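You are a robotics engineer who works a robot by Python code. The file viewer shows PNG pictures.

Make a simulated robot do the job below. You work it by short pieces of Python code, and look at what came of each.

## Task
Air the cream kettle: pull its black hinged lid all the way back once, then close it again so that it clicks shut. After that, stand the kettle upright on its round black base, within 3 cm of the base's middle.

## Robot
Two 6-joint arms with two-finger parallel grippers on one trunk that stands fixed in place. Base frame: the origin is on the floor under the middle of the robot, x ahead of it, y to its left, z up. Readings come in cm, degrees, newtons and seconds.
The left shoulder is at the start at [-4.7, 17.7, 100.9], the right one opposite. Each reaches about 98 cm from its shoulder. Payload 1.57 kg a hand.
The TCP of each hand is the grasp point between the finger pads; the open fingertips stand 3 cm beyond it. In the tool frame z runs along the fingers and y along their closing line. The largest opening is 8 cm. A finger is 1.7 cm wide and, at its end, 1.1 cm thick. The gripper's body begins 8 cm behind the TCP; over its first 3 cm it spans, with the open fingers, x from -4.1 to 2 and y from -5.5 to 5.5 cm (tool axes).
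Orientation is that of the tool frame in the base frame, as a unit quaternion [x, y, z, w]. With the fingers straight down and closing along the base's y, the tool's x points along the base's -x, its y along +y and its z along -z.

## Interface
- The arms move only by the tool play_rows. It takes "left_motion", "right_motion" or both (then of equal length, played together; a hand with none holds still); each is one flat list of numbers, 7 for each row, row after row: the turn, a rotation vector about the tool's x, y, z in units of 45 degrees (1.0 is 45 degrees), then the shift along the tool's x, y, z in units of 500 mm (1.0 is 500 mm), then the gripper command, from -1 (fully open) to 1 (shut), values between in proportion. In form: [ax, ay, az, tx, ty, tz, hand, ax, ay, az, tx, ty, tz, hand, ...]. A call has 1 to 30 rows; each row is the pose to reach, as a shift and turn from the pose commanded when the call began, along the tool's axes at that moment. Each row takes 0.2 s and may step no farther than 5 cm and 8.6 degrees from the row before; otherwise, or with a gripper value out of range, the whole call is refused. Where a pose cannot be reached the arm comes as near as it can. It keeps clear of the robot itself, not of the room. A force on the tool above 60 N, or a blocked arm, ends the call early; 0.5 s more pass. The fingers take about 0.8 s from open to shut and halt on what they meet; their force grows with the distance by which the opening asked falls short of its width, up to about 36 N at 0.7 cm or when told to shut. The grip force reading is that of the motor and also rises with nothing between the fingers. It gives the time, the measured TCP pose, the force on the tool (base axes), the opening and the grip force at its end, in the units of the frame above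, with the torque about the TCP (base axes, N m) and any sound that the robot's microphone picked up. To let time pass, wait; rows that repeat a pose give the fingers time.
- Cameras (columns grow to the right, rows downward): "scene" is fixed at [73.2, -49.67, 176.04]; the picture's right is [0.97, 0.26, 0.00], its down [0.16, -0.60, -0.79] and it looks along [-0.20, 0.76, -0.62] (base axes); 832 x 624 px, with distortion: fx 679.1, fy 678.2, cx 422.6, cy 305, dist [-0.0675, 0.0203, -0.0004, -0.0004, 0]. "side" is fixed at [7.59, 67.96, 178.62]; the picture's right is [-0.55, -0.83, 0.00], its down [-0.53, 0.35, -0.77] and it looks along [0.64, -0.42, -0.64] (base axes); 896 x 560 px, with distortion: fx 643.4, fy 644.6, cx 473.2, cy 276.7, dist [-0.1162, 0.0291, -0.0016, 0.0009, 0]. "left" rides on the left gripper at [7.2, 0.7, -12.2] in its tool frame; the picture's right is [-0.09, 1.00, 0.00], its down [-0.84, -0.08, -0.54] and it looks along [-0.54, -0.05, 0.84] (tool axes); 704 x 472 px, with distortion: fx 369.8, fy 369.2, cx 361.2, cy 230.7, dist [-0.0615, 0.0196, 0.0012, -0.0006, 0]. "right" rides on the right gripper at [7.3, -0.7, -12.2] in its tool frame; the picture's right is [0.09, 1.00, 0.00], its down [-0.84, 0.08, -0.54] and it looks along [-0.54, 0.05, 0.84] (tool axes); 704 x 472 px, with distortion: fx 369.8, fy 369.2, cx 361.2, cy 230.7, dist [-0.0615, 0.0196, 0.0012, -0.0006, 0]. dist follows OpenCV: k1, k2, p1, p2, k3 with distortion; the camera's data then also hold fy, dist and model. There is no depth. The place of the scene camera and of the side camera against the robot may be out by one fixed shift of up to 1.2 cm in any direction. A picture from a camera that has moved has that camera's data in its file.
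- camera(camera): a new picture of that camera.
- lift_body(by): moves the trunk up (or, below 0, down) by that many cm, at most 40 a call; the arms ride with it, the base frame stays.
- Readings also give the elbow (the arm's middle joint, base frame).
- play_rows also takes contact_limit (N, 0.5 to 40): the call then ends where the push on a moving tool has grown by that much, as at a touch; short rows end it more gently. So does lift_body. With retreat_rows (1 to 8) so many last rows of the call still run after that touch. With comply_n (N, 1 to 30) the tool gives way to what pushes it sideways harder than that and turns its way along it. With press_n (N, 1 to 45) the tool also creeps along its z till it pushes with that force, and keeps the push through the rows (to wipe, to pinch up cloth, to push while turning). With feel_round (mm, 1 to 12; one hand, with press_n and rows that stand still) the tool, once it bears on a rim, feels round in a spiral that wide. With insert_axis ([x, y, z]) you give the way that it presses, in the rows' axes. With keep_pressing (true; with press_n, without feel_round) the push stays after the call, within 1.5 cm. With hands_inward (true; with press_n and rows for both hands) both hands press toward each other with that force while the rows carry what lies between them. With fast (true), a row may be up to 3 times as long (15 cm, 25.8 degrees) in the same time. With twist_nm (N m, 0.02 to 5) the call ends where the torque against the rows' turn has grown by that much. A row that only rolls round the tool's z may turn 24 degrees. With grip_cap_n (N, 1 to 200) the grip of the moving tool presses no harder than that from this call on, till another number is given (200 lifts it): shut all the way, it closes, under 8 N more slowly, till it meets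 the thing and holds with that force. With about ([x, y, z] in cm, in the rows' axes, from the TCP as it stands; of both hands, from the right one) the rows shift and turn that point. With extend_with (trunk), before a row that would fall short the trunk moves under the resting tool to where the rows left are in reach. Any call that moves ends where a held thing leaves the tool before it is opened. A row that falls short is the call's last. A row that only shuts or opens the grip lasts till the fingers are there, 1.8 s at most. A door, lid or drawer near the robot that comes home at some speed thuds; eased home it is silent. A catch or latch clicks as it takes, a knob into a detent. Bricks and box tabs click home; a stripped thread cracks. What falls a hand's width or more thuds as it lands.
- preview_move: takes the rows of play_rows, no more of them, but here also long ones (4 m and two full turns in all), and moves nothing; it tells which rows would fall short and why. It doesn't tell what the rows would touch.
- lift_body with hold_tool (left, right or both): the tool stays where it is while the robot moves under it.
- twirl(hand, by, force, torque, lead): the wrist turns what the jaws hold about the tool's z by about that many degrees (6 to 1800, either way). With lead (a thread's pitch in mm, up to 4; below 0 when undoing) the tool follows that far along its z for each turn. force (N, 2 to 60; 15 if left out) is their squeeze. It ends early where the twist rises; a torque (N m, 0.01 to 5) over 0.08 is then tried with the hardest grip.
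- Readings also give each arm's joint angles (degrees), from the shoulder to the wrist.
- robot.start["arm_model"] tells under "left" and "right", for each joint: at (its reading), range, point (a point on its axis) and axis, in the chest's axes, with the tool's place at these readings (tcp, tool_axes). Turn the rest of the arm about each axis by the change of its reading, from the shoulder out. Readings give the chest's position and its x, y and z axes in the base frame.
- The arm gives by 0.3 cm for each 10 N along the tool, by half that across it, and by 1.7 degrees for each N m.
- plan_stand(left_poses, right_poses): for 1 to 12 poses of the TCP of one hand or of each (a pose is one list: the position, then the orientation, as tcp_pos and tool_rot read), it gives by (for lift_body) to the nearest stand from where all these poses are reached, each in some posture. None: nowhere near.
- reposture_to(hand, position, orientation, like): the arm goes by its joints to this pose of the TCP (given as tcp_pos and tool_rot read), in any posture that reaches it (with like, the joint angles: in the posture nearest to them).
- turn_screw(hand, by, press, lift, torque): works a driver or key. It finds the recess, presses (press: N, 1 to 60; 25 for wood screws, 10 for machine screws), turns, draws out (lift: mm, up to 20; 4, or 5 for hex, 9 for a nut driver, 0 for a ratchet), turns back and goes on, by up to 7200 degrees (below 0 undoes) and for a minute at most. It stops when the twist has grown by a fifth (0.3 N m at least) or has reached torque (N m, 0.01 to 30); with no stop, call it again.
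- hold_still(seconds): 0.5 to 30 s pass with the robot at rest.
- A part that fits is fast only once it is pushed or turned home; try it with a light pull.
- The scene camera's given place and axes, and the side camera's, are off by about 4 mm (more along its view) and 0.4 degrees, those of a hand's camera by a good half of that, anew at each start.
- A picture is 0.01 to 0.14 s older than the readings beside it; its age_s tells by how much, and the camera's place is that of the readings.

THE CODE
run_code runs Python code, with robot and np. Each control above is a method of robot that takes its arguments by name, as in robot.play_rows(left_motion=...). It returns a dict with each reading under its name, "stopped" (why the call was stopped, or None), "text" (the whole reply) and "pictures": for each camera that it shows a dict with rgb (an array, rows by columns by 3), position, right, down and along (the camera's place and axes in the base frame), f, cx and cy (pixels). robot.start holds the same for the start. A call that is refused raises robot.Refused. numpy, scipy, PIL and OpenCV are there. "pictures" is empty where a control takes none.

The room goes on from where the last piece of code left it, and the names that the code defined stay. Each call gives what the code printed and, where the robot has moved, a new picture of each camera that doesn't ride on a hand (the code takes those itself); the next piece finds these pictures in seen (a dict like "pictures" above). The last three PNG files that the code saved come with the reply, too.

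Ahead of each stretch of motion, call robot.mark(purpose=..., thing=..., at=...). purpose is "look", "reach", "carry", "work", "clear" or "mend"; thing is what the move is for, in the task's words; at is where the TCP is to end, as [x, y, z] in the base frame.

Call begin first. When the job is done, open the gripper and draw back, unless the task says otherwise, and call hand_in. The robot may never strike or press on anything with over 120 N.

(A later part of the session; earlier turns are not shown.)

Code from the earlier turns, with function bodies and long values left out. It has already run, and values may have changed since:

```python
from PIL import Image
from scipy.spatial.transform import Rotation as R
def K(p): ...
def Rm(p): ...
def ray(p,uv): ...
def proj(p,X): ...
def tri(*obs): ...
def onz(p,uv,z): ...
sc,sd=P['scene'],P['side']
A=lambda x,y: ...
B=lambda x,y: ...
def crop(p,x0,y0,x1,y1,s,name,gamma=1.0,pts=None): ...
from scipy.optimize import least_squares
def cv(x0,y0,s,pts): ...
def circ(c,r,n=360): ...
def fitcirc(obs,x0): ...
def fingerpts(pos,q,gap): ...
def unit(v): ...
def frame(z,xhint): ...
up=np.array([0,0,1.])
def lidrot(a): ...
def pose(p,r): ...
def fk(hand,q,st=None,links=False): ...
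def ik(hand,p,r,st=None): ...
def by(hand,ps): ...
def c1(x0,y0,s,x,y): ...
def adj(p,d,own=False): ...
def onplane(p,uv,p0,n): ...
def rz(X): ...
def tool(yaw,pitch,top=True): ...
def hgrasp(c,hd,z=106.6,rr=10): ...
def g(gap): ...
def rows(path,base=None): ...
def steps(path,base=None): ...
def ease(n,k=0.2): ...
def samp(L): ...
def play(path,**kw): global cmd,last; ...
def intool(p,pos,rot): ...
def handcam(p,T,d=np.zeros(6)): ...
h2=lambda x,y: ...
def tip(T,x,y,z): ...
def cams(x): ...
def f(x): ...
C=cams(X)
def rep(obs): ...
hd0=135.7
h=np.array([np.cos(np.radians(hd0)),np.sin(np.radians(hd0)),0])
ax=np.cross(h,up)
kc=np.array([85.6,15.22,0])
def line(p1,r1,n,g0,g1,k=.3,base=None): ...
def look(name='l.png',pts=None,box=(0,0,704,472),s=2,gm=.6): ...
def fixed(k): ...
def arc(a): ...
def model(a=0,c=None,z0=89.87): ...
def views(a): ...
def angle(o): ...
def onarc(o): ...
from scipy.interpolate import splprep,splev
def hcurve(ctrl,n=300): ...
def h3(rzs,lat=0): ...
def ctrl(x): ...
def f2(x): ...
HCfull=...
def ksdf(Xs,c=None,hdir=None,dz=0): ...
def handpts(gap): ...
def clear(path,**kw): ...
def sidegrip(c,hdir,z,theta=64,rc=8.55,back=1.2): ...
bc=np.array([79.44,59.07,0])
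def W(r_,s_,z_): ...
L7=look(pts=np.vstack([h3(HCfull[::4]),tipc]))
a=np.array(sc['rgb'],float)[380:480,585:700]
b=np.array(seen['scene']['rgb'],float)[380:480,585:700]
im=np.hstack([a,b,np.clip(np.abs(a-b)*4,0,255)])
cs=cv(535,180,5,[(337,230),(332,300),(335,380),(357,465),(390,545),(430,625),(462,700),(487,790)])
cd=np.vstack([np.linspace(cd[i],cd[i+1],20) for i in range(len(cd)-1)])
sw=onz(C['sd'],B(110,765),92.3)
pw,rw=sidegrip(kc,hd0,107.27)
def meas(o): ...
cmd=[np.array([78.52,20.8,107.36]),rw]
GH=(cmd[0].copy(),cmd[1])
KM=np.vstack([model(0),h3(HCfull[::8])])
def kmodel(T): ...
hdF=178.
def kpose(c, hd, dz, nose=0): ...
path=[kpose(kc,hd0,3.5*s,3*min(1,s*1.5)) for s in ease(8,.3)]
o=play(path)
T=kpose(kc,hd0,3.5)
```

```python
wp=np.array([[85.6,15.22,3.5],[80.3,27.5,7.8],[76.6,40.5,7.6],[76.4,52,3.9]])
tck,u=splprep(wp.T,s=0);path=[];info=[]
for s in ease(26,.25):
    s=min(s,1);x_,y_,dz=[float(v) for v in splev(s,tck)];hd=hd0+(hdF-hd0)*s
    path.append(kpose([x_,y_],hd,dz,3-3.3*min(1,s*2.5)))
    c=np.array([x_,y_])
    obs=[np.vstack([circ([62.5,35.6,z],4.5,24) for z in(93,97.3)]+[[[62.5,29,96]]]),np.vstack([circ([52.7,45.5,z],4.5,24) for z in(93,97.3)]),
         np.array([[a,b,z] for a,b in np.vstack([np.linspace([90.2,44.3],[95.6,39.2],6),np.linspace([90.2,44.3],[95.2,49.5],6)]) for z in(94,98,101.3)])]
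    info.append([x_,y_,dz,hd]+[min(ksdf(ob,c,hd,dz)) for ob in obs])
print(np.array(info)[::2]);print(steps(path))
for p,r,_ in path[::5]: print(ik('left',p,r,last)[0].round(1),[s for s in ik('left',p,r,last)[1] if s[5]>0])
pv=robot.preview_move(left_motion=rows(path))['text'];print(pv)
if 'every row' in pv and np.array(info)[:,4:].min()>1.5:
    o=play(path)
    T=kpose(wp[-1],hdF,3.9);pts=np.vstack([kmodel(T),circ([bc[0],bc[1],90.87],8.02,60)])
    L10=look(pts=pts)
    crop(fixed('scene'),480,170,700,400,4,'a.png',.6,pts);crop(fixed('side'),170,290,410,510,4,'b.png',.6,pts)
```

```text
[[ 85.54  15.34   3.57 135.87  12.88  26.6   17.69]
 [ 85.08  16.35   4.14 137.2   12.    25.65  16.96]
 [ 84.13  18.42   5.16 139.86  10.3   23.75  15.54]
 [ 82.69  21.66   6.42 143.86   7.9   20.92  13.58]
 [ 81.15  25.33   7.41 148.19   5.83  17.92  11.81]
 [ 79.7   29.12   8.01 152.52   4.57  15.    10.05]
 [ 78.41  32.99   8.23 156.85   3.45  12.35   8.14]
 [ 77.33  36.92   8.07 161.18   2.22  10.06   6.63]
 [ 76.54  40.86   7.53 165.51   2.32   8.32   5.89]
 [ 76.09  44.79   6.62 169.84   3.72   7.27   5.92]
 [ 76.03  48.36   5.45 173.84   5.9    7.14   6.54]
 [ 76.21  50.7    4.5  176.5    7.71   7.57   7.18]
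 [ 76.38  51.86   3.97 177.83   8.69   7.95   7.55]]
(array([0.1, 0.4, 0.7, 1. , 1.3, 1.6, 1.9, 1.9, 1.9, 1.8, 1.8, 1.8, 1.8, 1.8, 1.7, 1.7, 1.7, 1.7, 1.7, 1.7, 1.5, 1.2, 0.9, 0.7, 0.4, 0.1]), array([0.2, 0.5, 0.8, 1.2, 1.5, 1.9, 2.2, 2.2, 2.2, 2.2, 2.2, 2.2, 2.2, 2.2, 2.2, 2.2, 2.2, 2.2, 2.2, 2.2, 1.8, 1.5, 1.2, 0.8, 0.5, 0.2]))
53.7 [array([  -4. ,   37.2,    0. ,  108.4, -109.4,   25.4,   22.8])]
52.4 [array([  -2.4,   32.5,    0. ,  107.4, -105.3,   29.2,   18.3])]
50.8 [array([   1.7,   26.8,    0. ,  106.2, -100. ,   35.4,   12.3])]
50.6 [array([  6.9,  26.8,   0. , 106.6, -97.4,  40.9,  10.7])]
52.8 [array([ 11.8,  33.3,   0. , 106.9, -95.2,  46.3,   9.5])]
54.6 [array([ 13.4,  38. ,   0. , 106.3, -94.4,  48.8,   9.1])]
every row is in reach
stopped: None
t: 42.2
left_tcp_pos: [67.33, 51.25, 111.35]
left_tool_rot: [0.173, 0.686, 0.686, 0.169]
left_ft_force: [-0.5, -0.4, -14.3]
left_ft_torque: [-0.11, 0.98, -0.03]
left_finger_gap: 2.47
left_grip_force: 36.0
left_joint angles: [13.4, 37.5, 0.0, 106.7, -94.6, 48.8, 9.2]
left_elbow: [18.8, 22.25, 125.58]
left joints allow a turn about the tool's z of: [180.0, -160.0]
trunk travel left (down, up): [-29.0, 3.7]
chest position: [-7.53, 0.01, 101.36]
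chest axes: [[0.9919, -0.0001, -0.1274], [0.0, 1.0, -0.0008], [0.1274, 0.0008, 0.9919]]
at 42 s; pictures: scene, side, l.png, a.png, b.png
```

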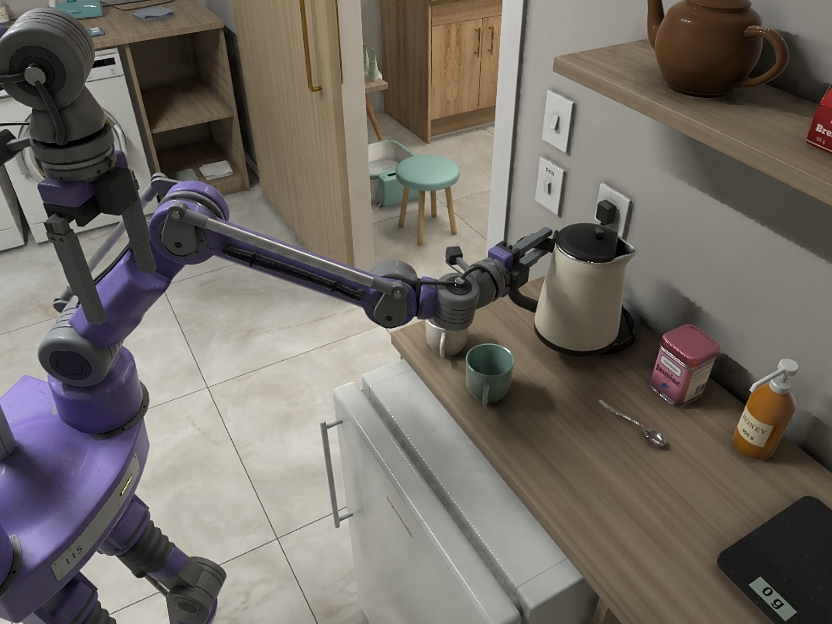

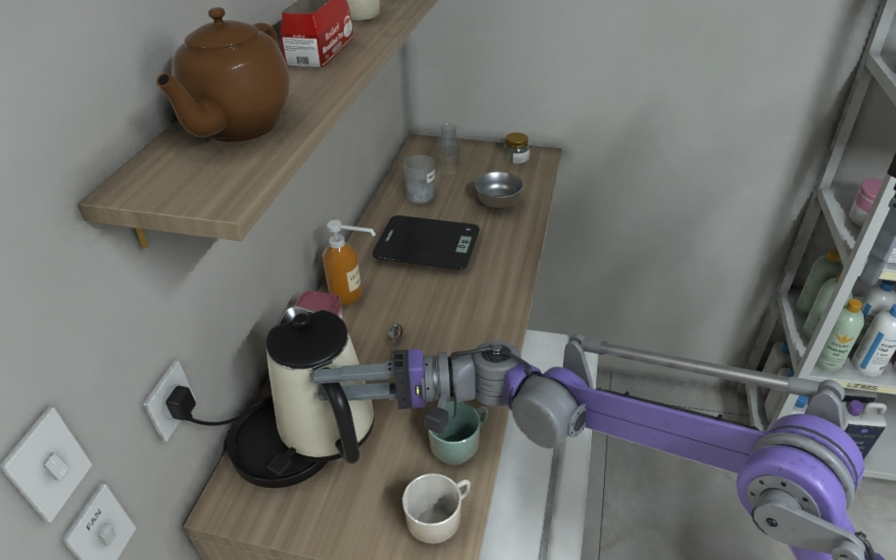

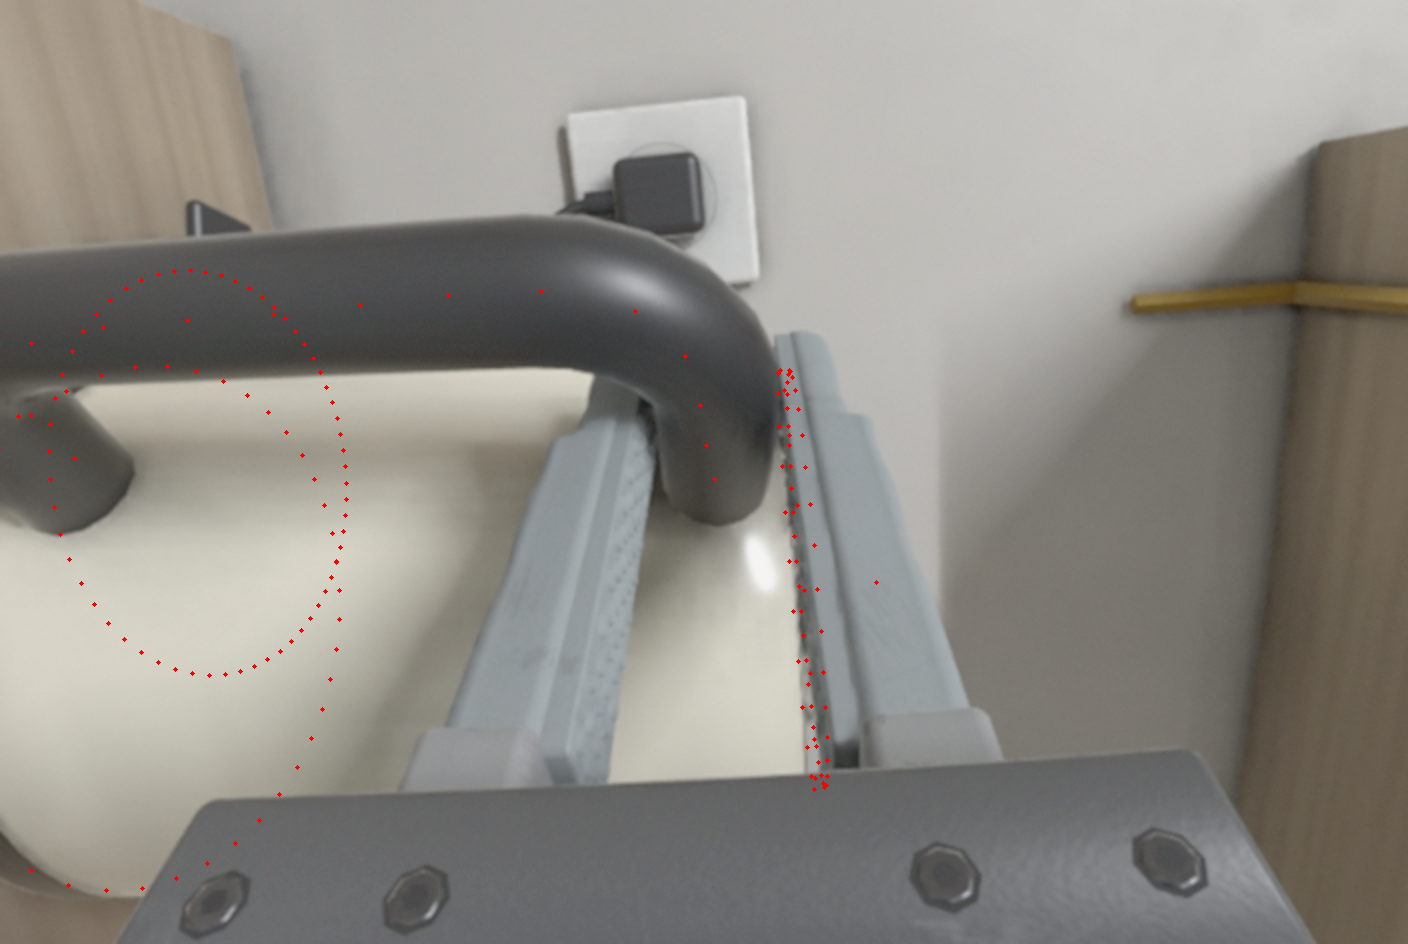

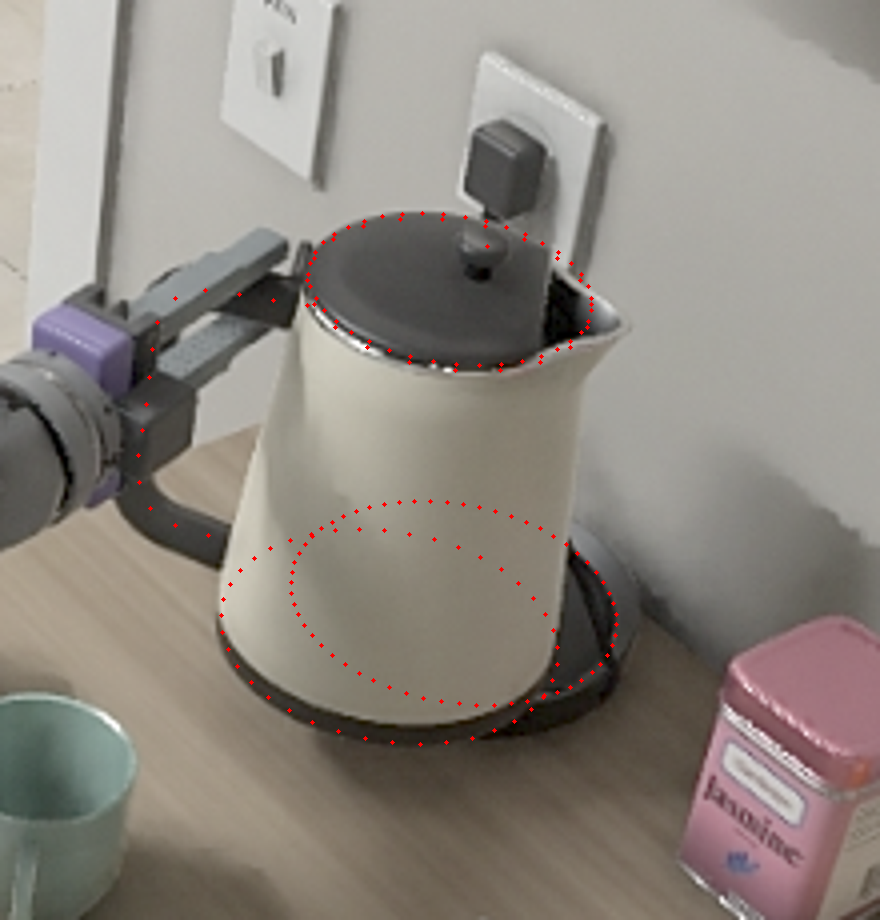

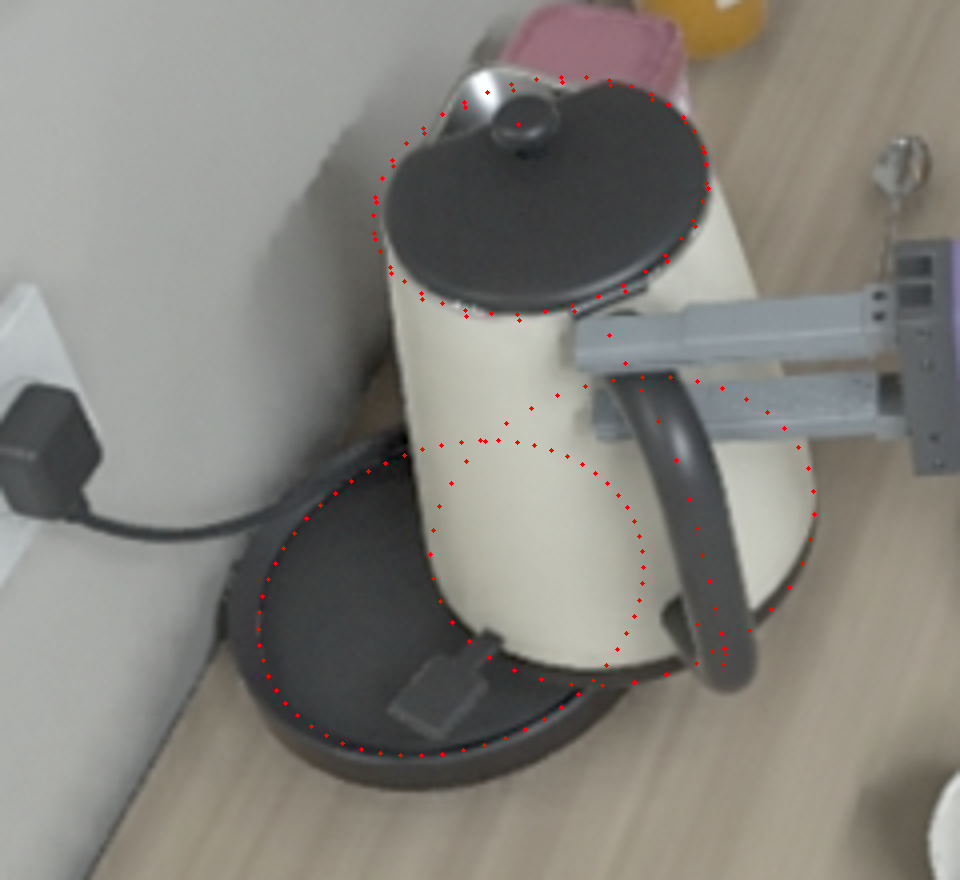

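```python
tgt=np.array([79.42,59.05])
path=[]
for s in ease(12,.25):
    c=wp[-1][:2]+(tgt-wp[-1][:2])*min(s,1);path.append(kpose(c,hdF,3.9-1.1*min(s,1),-.3))
for dz in np.arange(2.55,0.3,-.2): path.append(kpose(tgt,hdF,dz,-.3))
pv=robot.preview_move(left_motion=rows(path))['text'];print(pv,len(path))
o=play(path,contact_limit=7)
T=meas(o);print('dz',T[0][2]-GH[0][2],'xy off',T[0][:2]-path[-1][0][:2])
pts=np.vstack([kmodel(T),circ([bc[0],bc[1],91.65],9,60)])
L11=look()
crop(fixed('scene'),480,170,700,400,4,'a.png',.6,pts);crop(fixed('side'),150,290,390,510,4,'b.png',.6,pts)
```

```text
every row is in reach 24
stopped: stopped in row 18 (left hand): the force on the tool changed by as much as was asked; the commanded pose now lies on the row's line, as far along as the tool got
t: 47.4
left_tcp_pos: [70.37, 58.34, 109.38]
left_tool_rot: [0.165, 0.682, 0.691, 0.172]
left_ft_force: [0.7, 0.5, -11.8]
left_ft_torque: [-0.08, 0.76, 0.08]
left_finger_gap: 2.56
left_grip_force: 36.0
left_joint angles: [18.5, 48.1, 0.0, 102.0, -96.1, 44.3, 11.2]
left_elbow: [22.39, 25.94, 120.69]
left joints allow a turn about the tool's z of: [180.0, -160.0]
trunk travel left (down, up): [-29.0, 3.7]
chest position: [-7.55, 0.0, 101.36]
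chest axes: [[0.9919, -0.0001, -0.1273], [0.0, 1.0, -0.0007], [0.1273, 0.0007, 0.9919]]
stopped in row 18 (left hand): the force on the tool changed by as much as was asked; the commanded pose now lies on the row's line, as far along as the tool got
dz 2.0534268747381788 xy off [-0.1  -0.12]
at 47 s; pictures: scene, side, l.png, a.png, b.png
```

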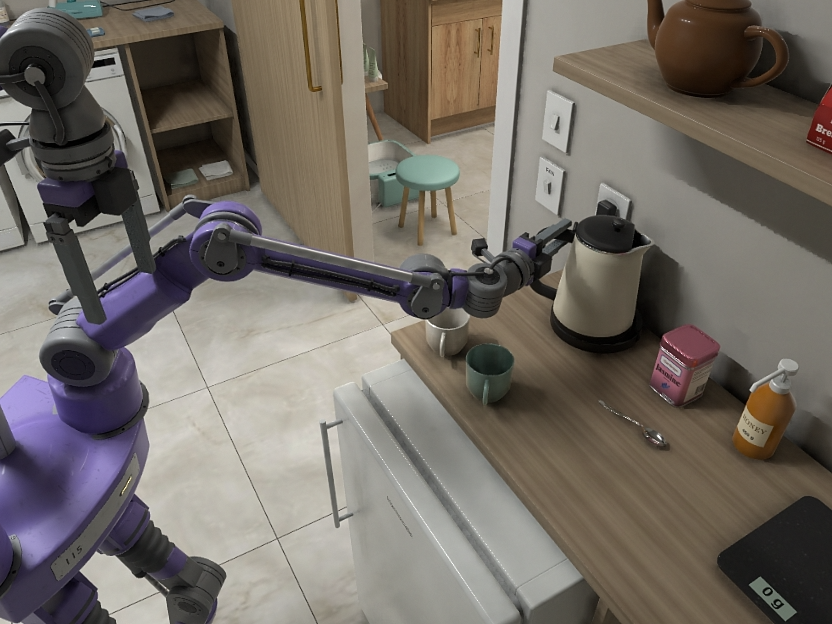

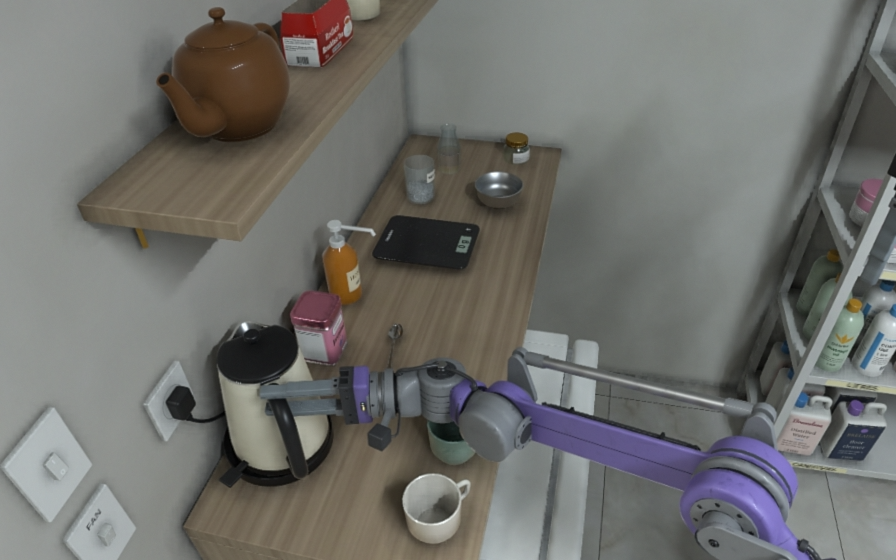

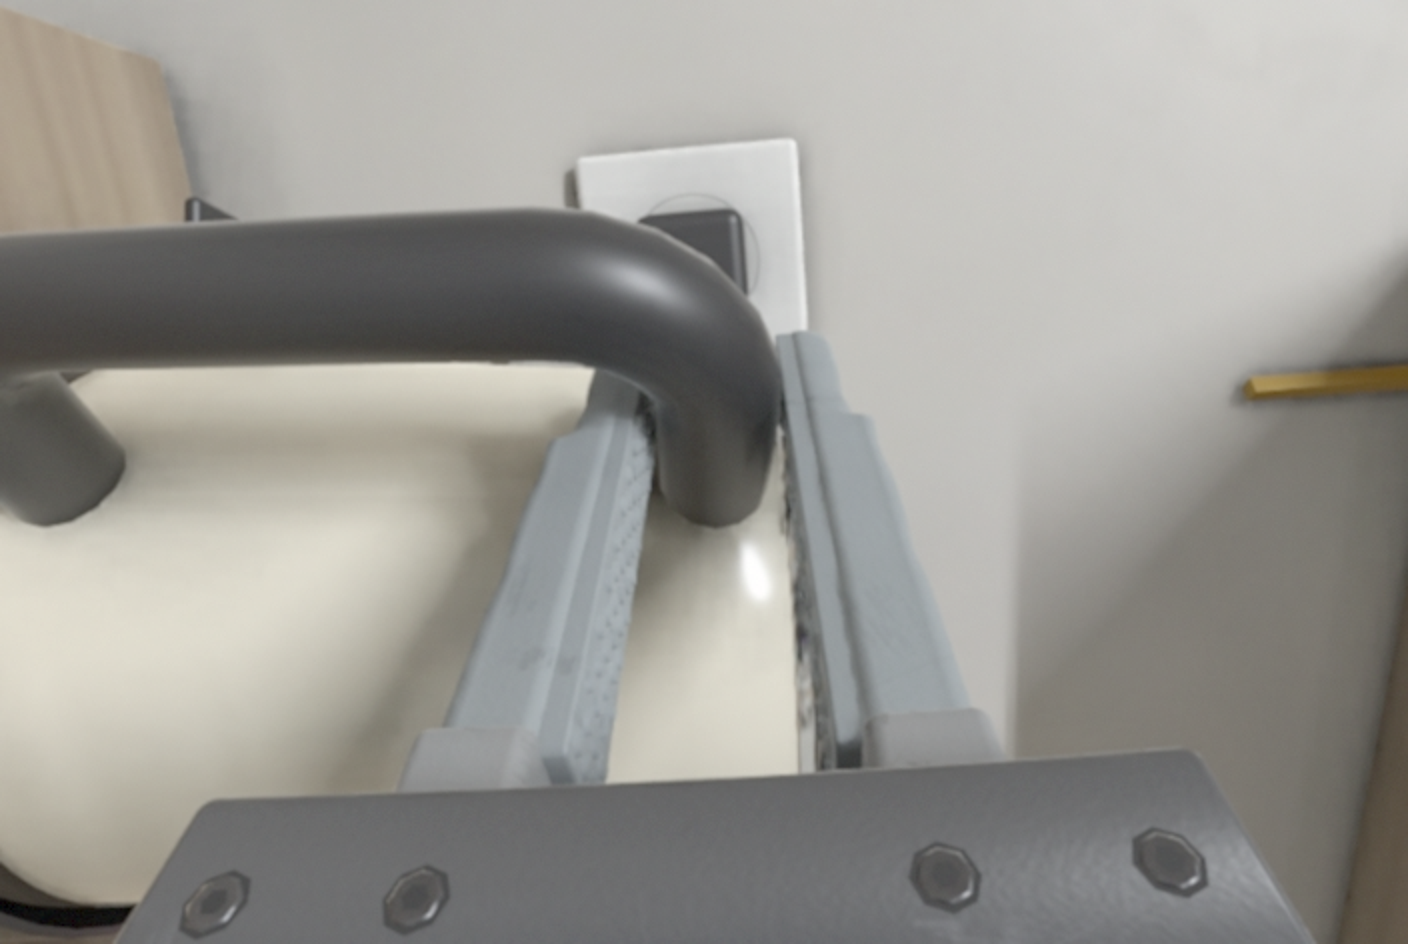

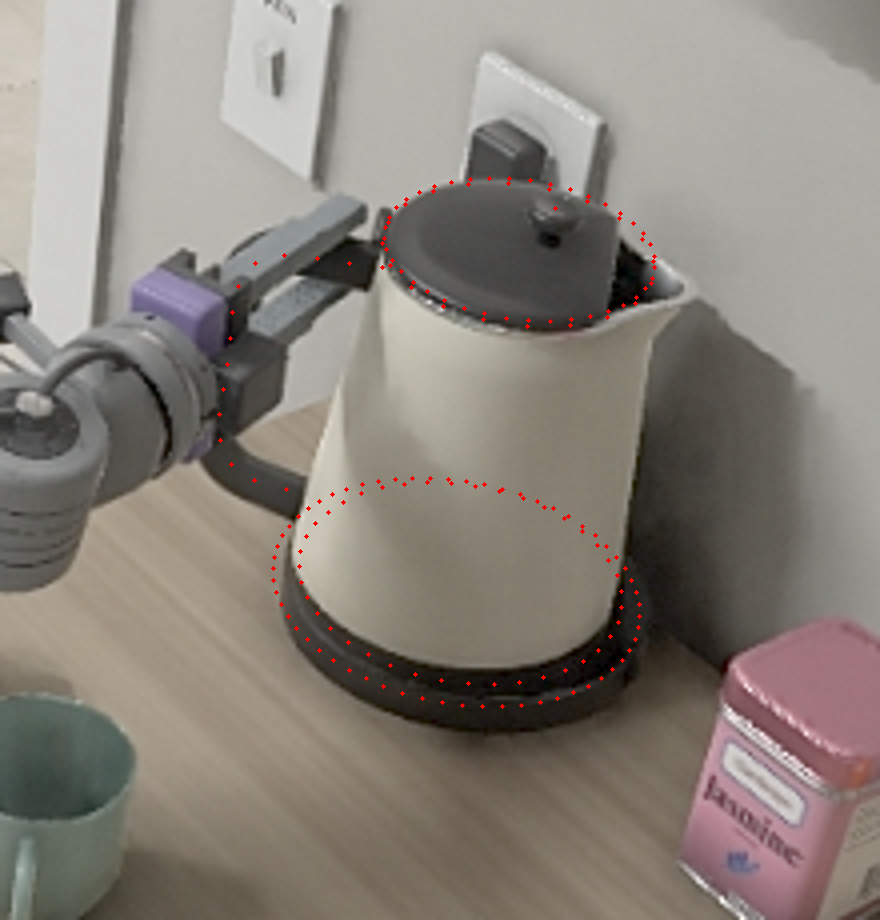

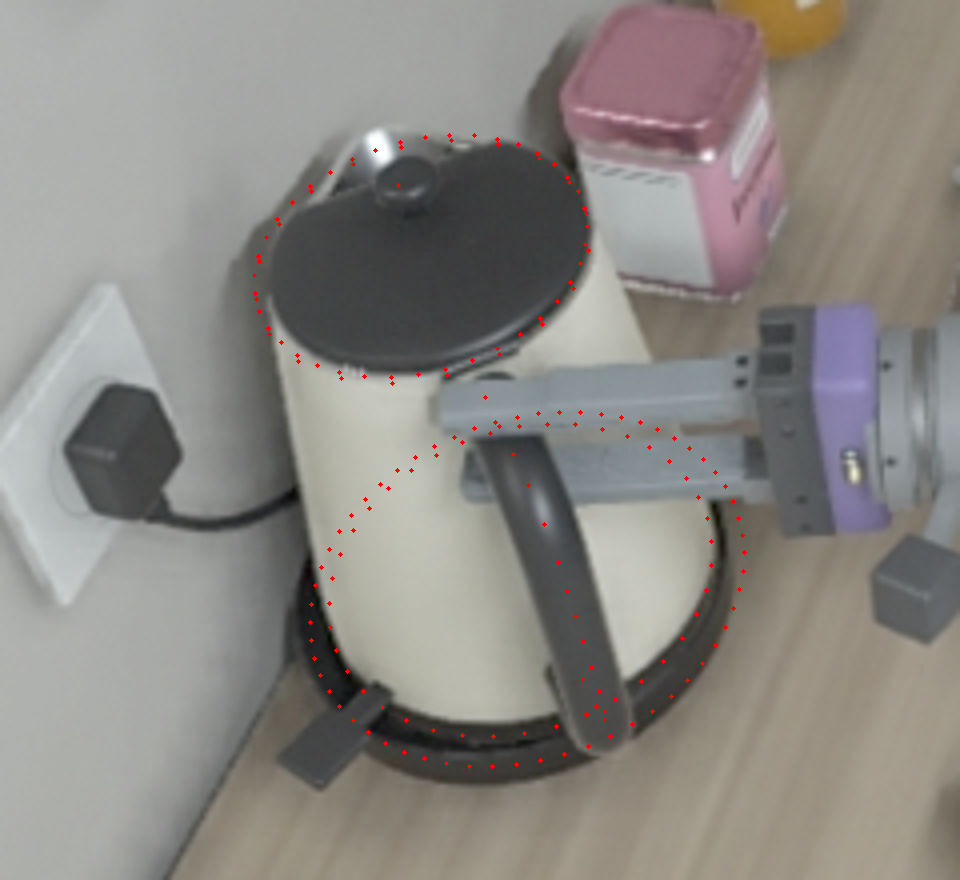

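```python
def avg(k,n=4):
    q=fixed(k);q['rgb']=np.mean([robot.camera(camera=k)['pictures'][k]['rgb'] for i in range(n)],axis=0);return q
s1,s2_=avg('scene'),avg('side')
old=circ([bc[0],bc[1],91.65],9,36)
crop(s1,535,275,655,365,10,'a.png',.42,old)
crop(s2_,170,370,350,505,7,'b.png',.42,old)
crop(L11,0,372,140,472,8,'c.png',.42,circ([bc[0],bc[1],91.65],9,90))
```

```text
at 47 s; pictures: a.png, b.png, c.png
```

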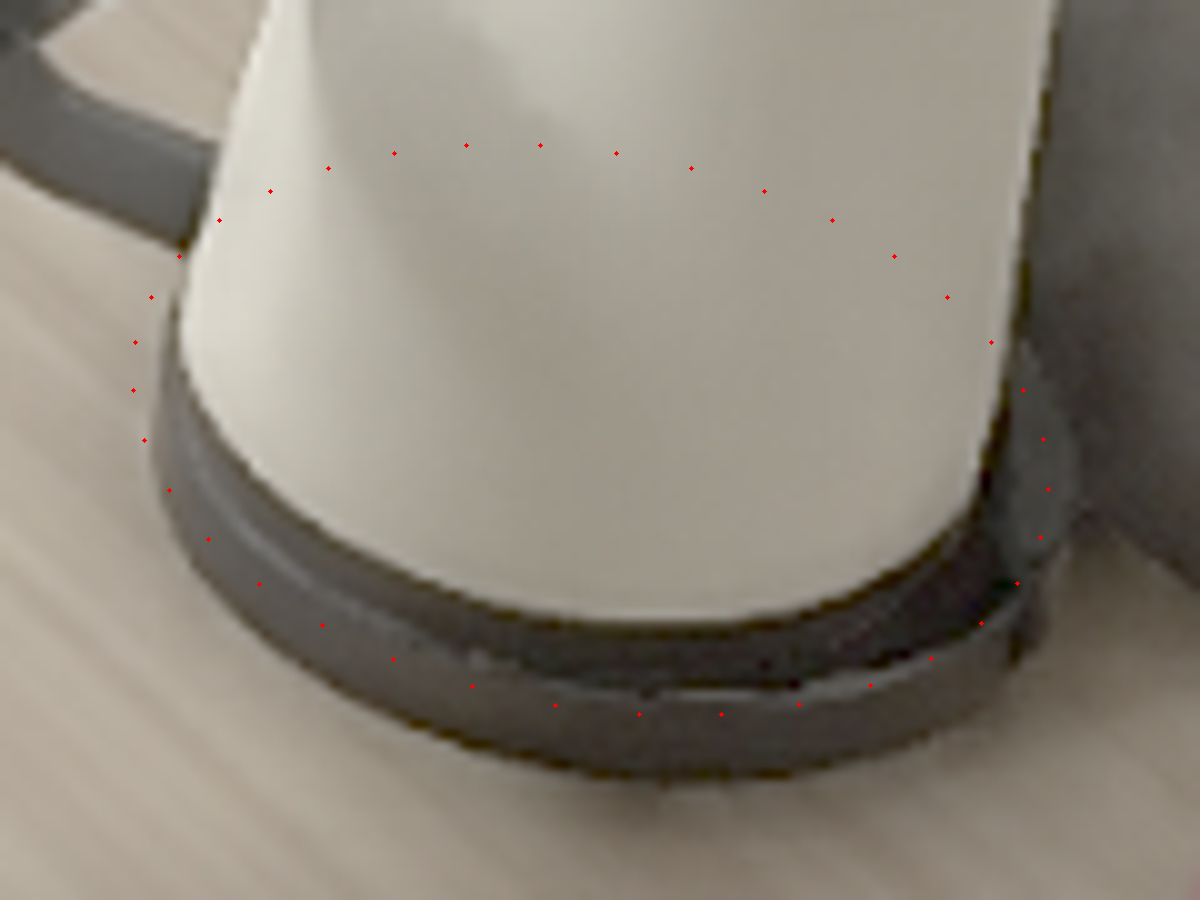

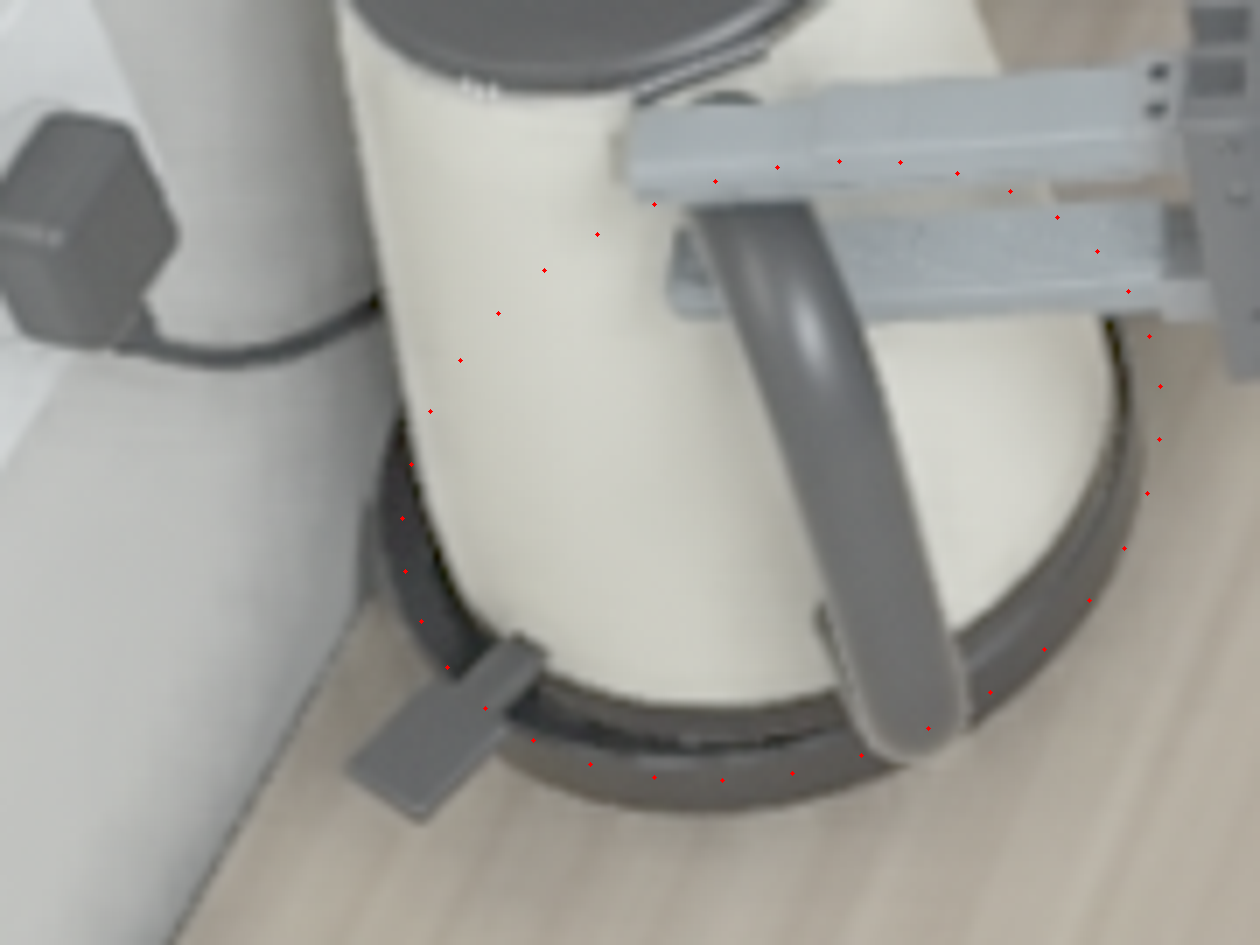

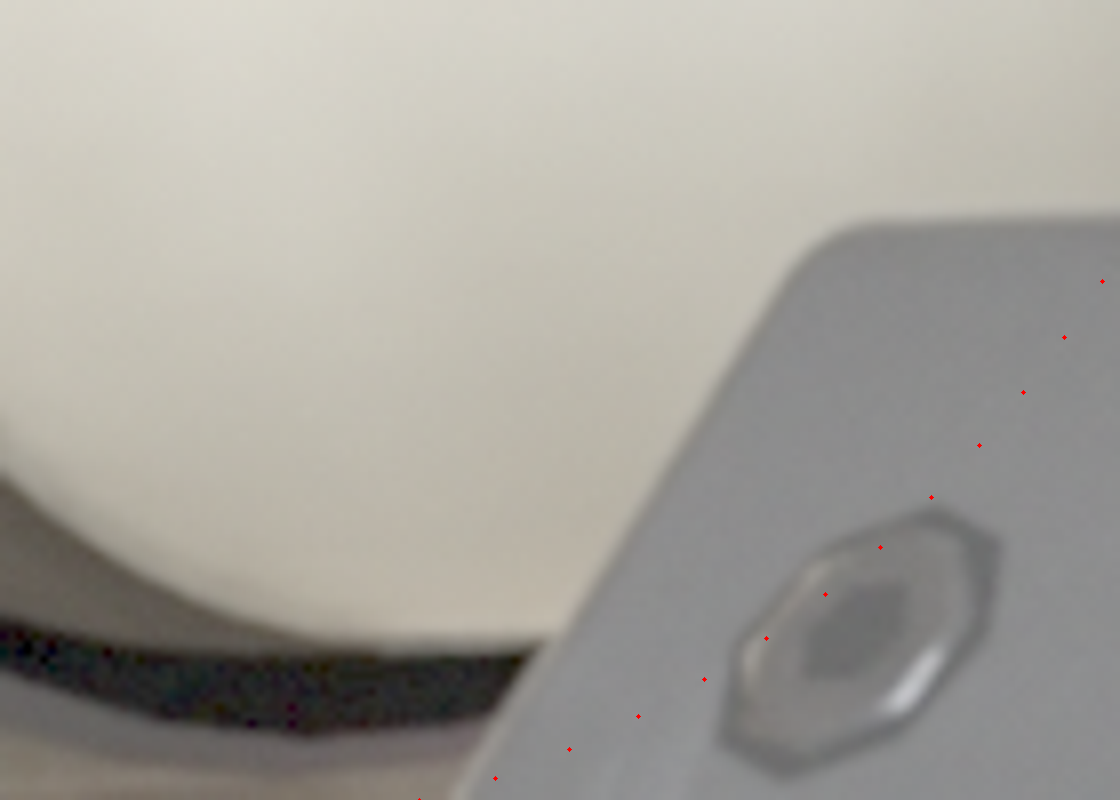

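```python
def fitfix(obs,x0,r,z=None):
    def f(x):
        zz=x[2] if z is None else z;res=[]
        for p,pts in obs:
            for uv in pts:
                o_,d_=ray(p,uv);Y=o_+d_*(zz-o_[2])/d_[2];res.append(np.hypot(Y[0]-x[0],Y[1]-x[1])-r)
        return res
    s=least_squares(f,x0);return s.x.round(2),np.std(s.fun).round(3)
bb0=[(C['sc'],cv(535,275,9,[(112,440),(150,520),(230,600),(340,662),(460,700),(590,713),(700,704),(800,672)])),
     (C['sd'],cv(150,360,6,[(530,675),(620,738),(750,766),(870,745),(980,685),(1070,600),(1120,490)]))]
f0=fitcirc(bb0,[79,59,89.5,9]);print('base bottom start',f0)
bb1=[(C['sc'],cv(535,275,10,[(152,470),(190,560),(280,652),(400,722),(540,766),(680,780),(800,772),(920,738),(1010,675)])),
     (C['sd'],cv(170,370,7,[(510,758),(600,798),(710,812),(820,795),(990,715),(1080,620),(1135,510)]))]
print('base bottom now',fitcirc(bb1,[79,59,89.5,9]),fitfix(bb1,[79,59,89.5],f0[0][3]),fitfix(bb1,[79,59],f0[0][3],f0[0][2]))
bt1=[(C['sc'],cv(535,275,10,[(165,340),(215,510),(300,585),(470,668),(650,700),(820,692),(930,660),(1020,605),(1078,480),(1040,365)])),
     (C['sd'],cv(170,370,7,[(395,430),(378,510),(395,610),(440,675),(560,745),(700,765),(830,745),(1010,660),(1100,550)]))]
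print('base top now',fitcirc(bt1,[79,59,91.5,9]),fitfix(bt1,[79,59,91.5],9),fitfix(bt1,[79,59],9,91.65))
kb0=[(C['sc'],cv(530,350,5,[(158,780),(185,865),(255,945),(345,990),(450,1010),(550,1003),(620,965)])),
     (C['sd'],cv(400,200,6,[(262,778),(305,823),(360,852),(480,872),(570,858),(650,820),(702,765)]))]
k0=fitcirc(kb0,[85,15,91,8]);print('cream edge start',k0)
kb1=[(C['sc'],cv(535,275,10,[(185,370),(230,455),(320,532),(430,585),(550,617),(670,627),(790,612),(900,570),(965,515)])),
     (C['sd'],cv(170,370,7,[(440,555),(475,620),(560,675),(660,703),(750,704),(830,688),(960,635),(1040,565),(1100,470),(1113,400)]))]
print('cream edge now',fitcirc(kb1,[79,59,93,8]),fitfix(kb1,[79,59,93],k0[0][3]))
print('knob now',tri((C['sc'],c1(480,170,4,553,214)),(C['sd'],c1(150,290,4,406,182))))
# counter height and kettle foot from the close hand picture at the start place
foot=[(L7,[h2(*uv) for uv in[(100,372),(68,425),(50,500),(55,590),(85,670),(140,730),(190,752)]])]
for p,pts in foot:
    out_=[]
    for uv in pts:
        o_,d_=ray(p,uv);ts=np.linspace(15,40,2000);Y=o_+np.outer(ts,d_);rr=np.hypot(*(Y-kc)[:,:2].T);i=np.argmax(rr<7.9) if (rr<7.9).any() else np.argmin(rr);out_.append((round(rr[i],2),round(Y[i,2],2)))
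    print(out_)
```

```text
base bottom start (array([79.49, 58.99, 89.69,  8.92]), np.float64(0.063))
base bottom now (array([80.05, 59.41, 89.75,  8.95]), np.float64(0.067)) (array([80.05, 59.42, 89.72]), np.float64(0.068)) (array([80.06, 59.44]), np.float64(0.069))
base top now (array([79.89, 59.35, 91.84,  9.05]), np.float64(0.085)) (array([79.91, 59.39, 91.76]), np.float64(0.089)) (array([79.95, 59.45]), np.float64(0.104))
cream edge start (array([85.62, 15.24, 90.89,  7.91]), np.float64(0.125))
cream edge now (array([79.26, 58.95, 93.09,  8.03]), np.float64(0.089)) (array([79.24, 58.98, 92.94]), np.float64(0.1))
knob now (array([ 80.52,  58.58, 113.66]), [0.06, 0.06])
[(np.float64(7.9), np.float64(89.39)), (np.float64(7.89), np.float64(89.28)), (np.float64(7.9), np.float64(89.29)), (np.float64(7.9), np.float64(89.31)), (np.float64(7.9), np.float64(89.34)), (np.float64(7.9), np.float64(89.44)), (np.float64(7.9), np.float64(89.61))]
at 47 s; pictures: none, as the robot has not moved
```

```python
def stretch(p,x0,y0,x1,y1,s,name,lo,hi):
    a=np.array(p['rgb'],float)[y0:y1,x0:x1].mean(2);a=np.clip((a-lo)/(hi-lo),0,1)**.7*255
    Image.fromarray(a.astype(np.uint8)).resize(((x1-x0)*s,(y1-y0)*s),Image.BICUBIC).save(name)
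s1=avg('scene',8)
stretch(s1,605,285,665,360,13,'a.png',0,50)
stretch(sc,605,285,665,360,13,'b.png',0,70)
print('wall by socket plate corners',tri((C['sc'],c1(535,180,5,333,15)),(C['sd'],c1(150,360,6,-35,270)),(L10,h2(744,97))))
for uv in[(410,135),(277,360),(255,400),(222,455),(198,499)]:
    Xw=onz(C['sd'],uv,89.35);print('wall',round((Xw-np.array([80,59.45,0]))@unit([1,1,0]),2))
```

```text
wall by socket plate corners (array([ 76.75,  75.34, 112.7 ]), [0.1, 0.08, 0.11])
wall 8.46
wall 8.52
wall 8.33
wall 8.61
wall 8.46
at 47 s; pictures: a.png, b.png
```

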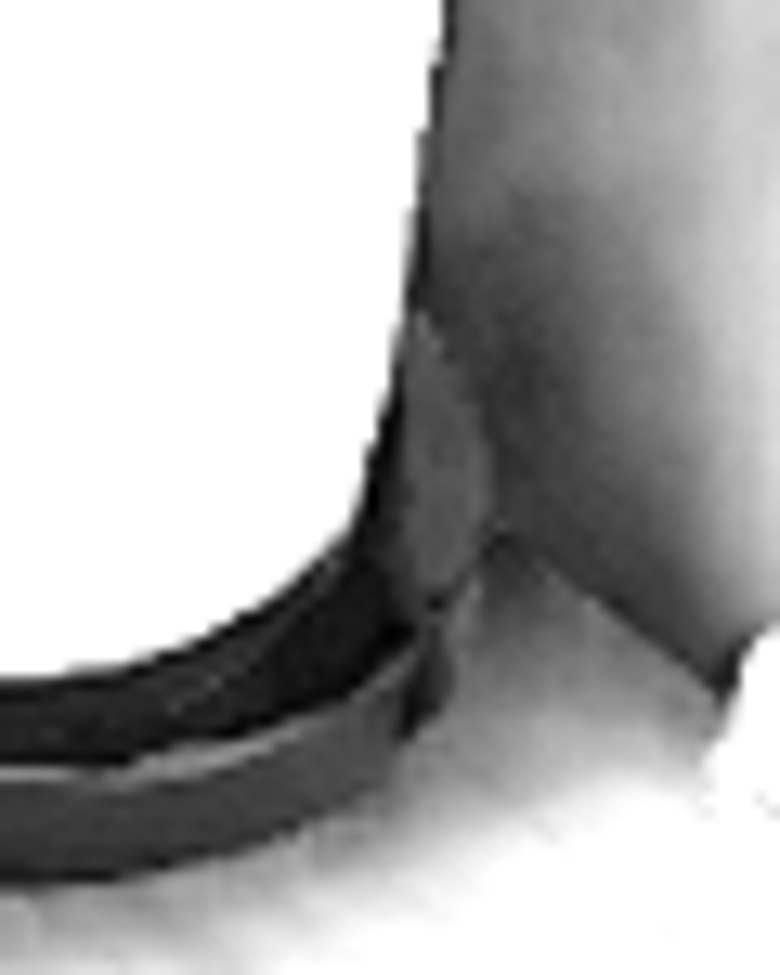

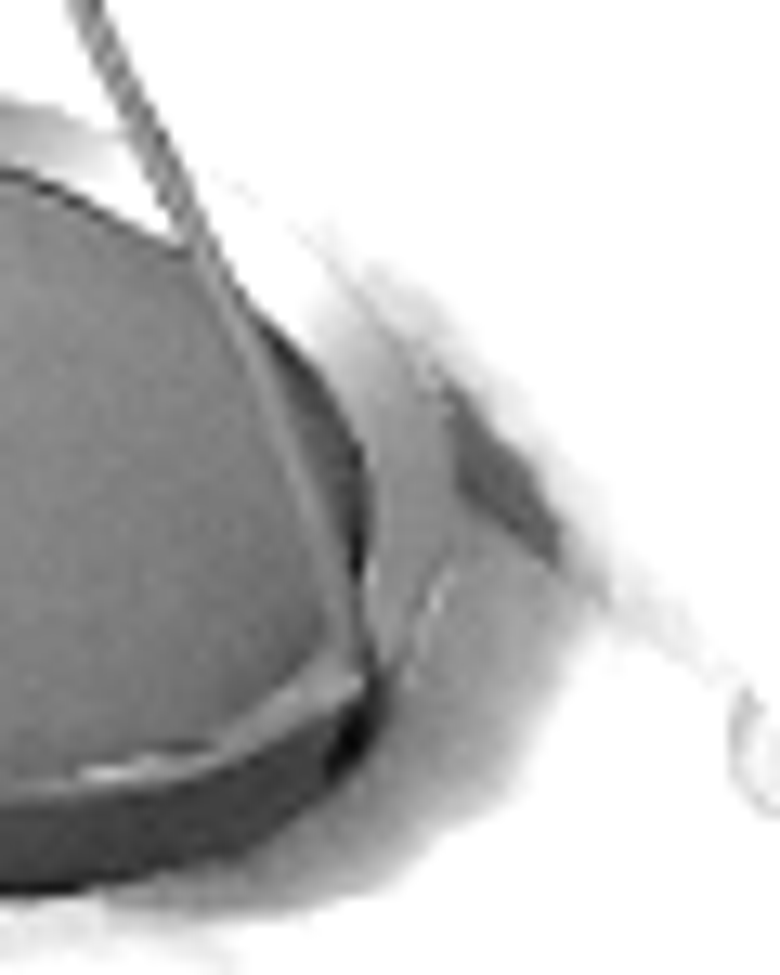

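```python
cmd=meas(last);p0_,r0_=cmd
d_=[(.2,.13,-.08),(.4,.26,-.22),(.57,.37,-.38),(.68,.45,-.55),(.72,.48,-.7),(.72,.48,-.85),(.72,.48,-1.0),(.72,.48,-1.15),(.72,.48,-1.3),(.72,.48,-1.45)]
path=[(p0_+np.array(v),r0_,1.0) for v in d_]
robot.mark(purpose='carry',thing='cream kettle onto its round black base',at=[float(v) for v in p0_+np.array([.72,.48,-.9])])
o=play(path,contact_limit=12)
T=meas(o);print('dz',T[0][2]-GH[0][2],'moved',T[0]-p0_)
L12=look()
s1,s2_=avg('scene'),avg('side');cur=circ([80,59.45,91.65],9,36)
crop(s1,535,275,655,365,10,'a.png',.42,cur);crop(s2_,170,370,350,505,7,'b.png',.42,cur)
```

```text
stopped: stopped in row 8 (left hand): the force on the tool changed by as much as was asked; the commanded pose now lies on the row's line, as far along as the tool got
t: 49.5
left_tcp_pos: [70.76, 58.85, 108.94]
left_tool_rot: [0.166, 0.682, 0.691, 0.173]
left_ft_force: [-4.4, 0.4, -6.8]
left_ft_torque: [-0.23, 0.95, -0.07]
left_finger_gap: 2.55
left_grip_force: 36.6
left_joint angles: [18.8, 49.9, 0.0, 101.2, -96.0, 44.0, 11.1]
left_elbow: [22.77, 26.34, 119.88]
left joints allow a turn about the tool's z of: [180.0, -160.0]
trunk travel left (down, up): [-29.0, 3.7]
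chest position: [-7.69, 0.11, 101.23]
chest axes: [[0.992, 0.0, -0.1265], [0.0, 1.0, -0.0004], [0.1265, 0.0004, 0.992]]
stopped in row 8 (left hand): the force on the tool changed by as much as was asked; the commanded pose now lies on the row's line, as far along as the tool got
dz 1.5615755024775382 moved [ 0.41  0.61 -0.49]
at 49 s; pictures: scene, side, l.png, a.png, b.png
```

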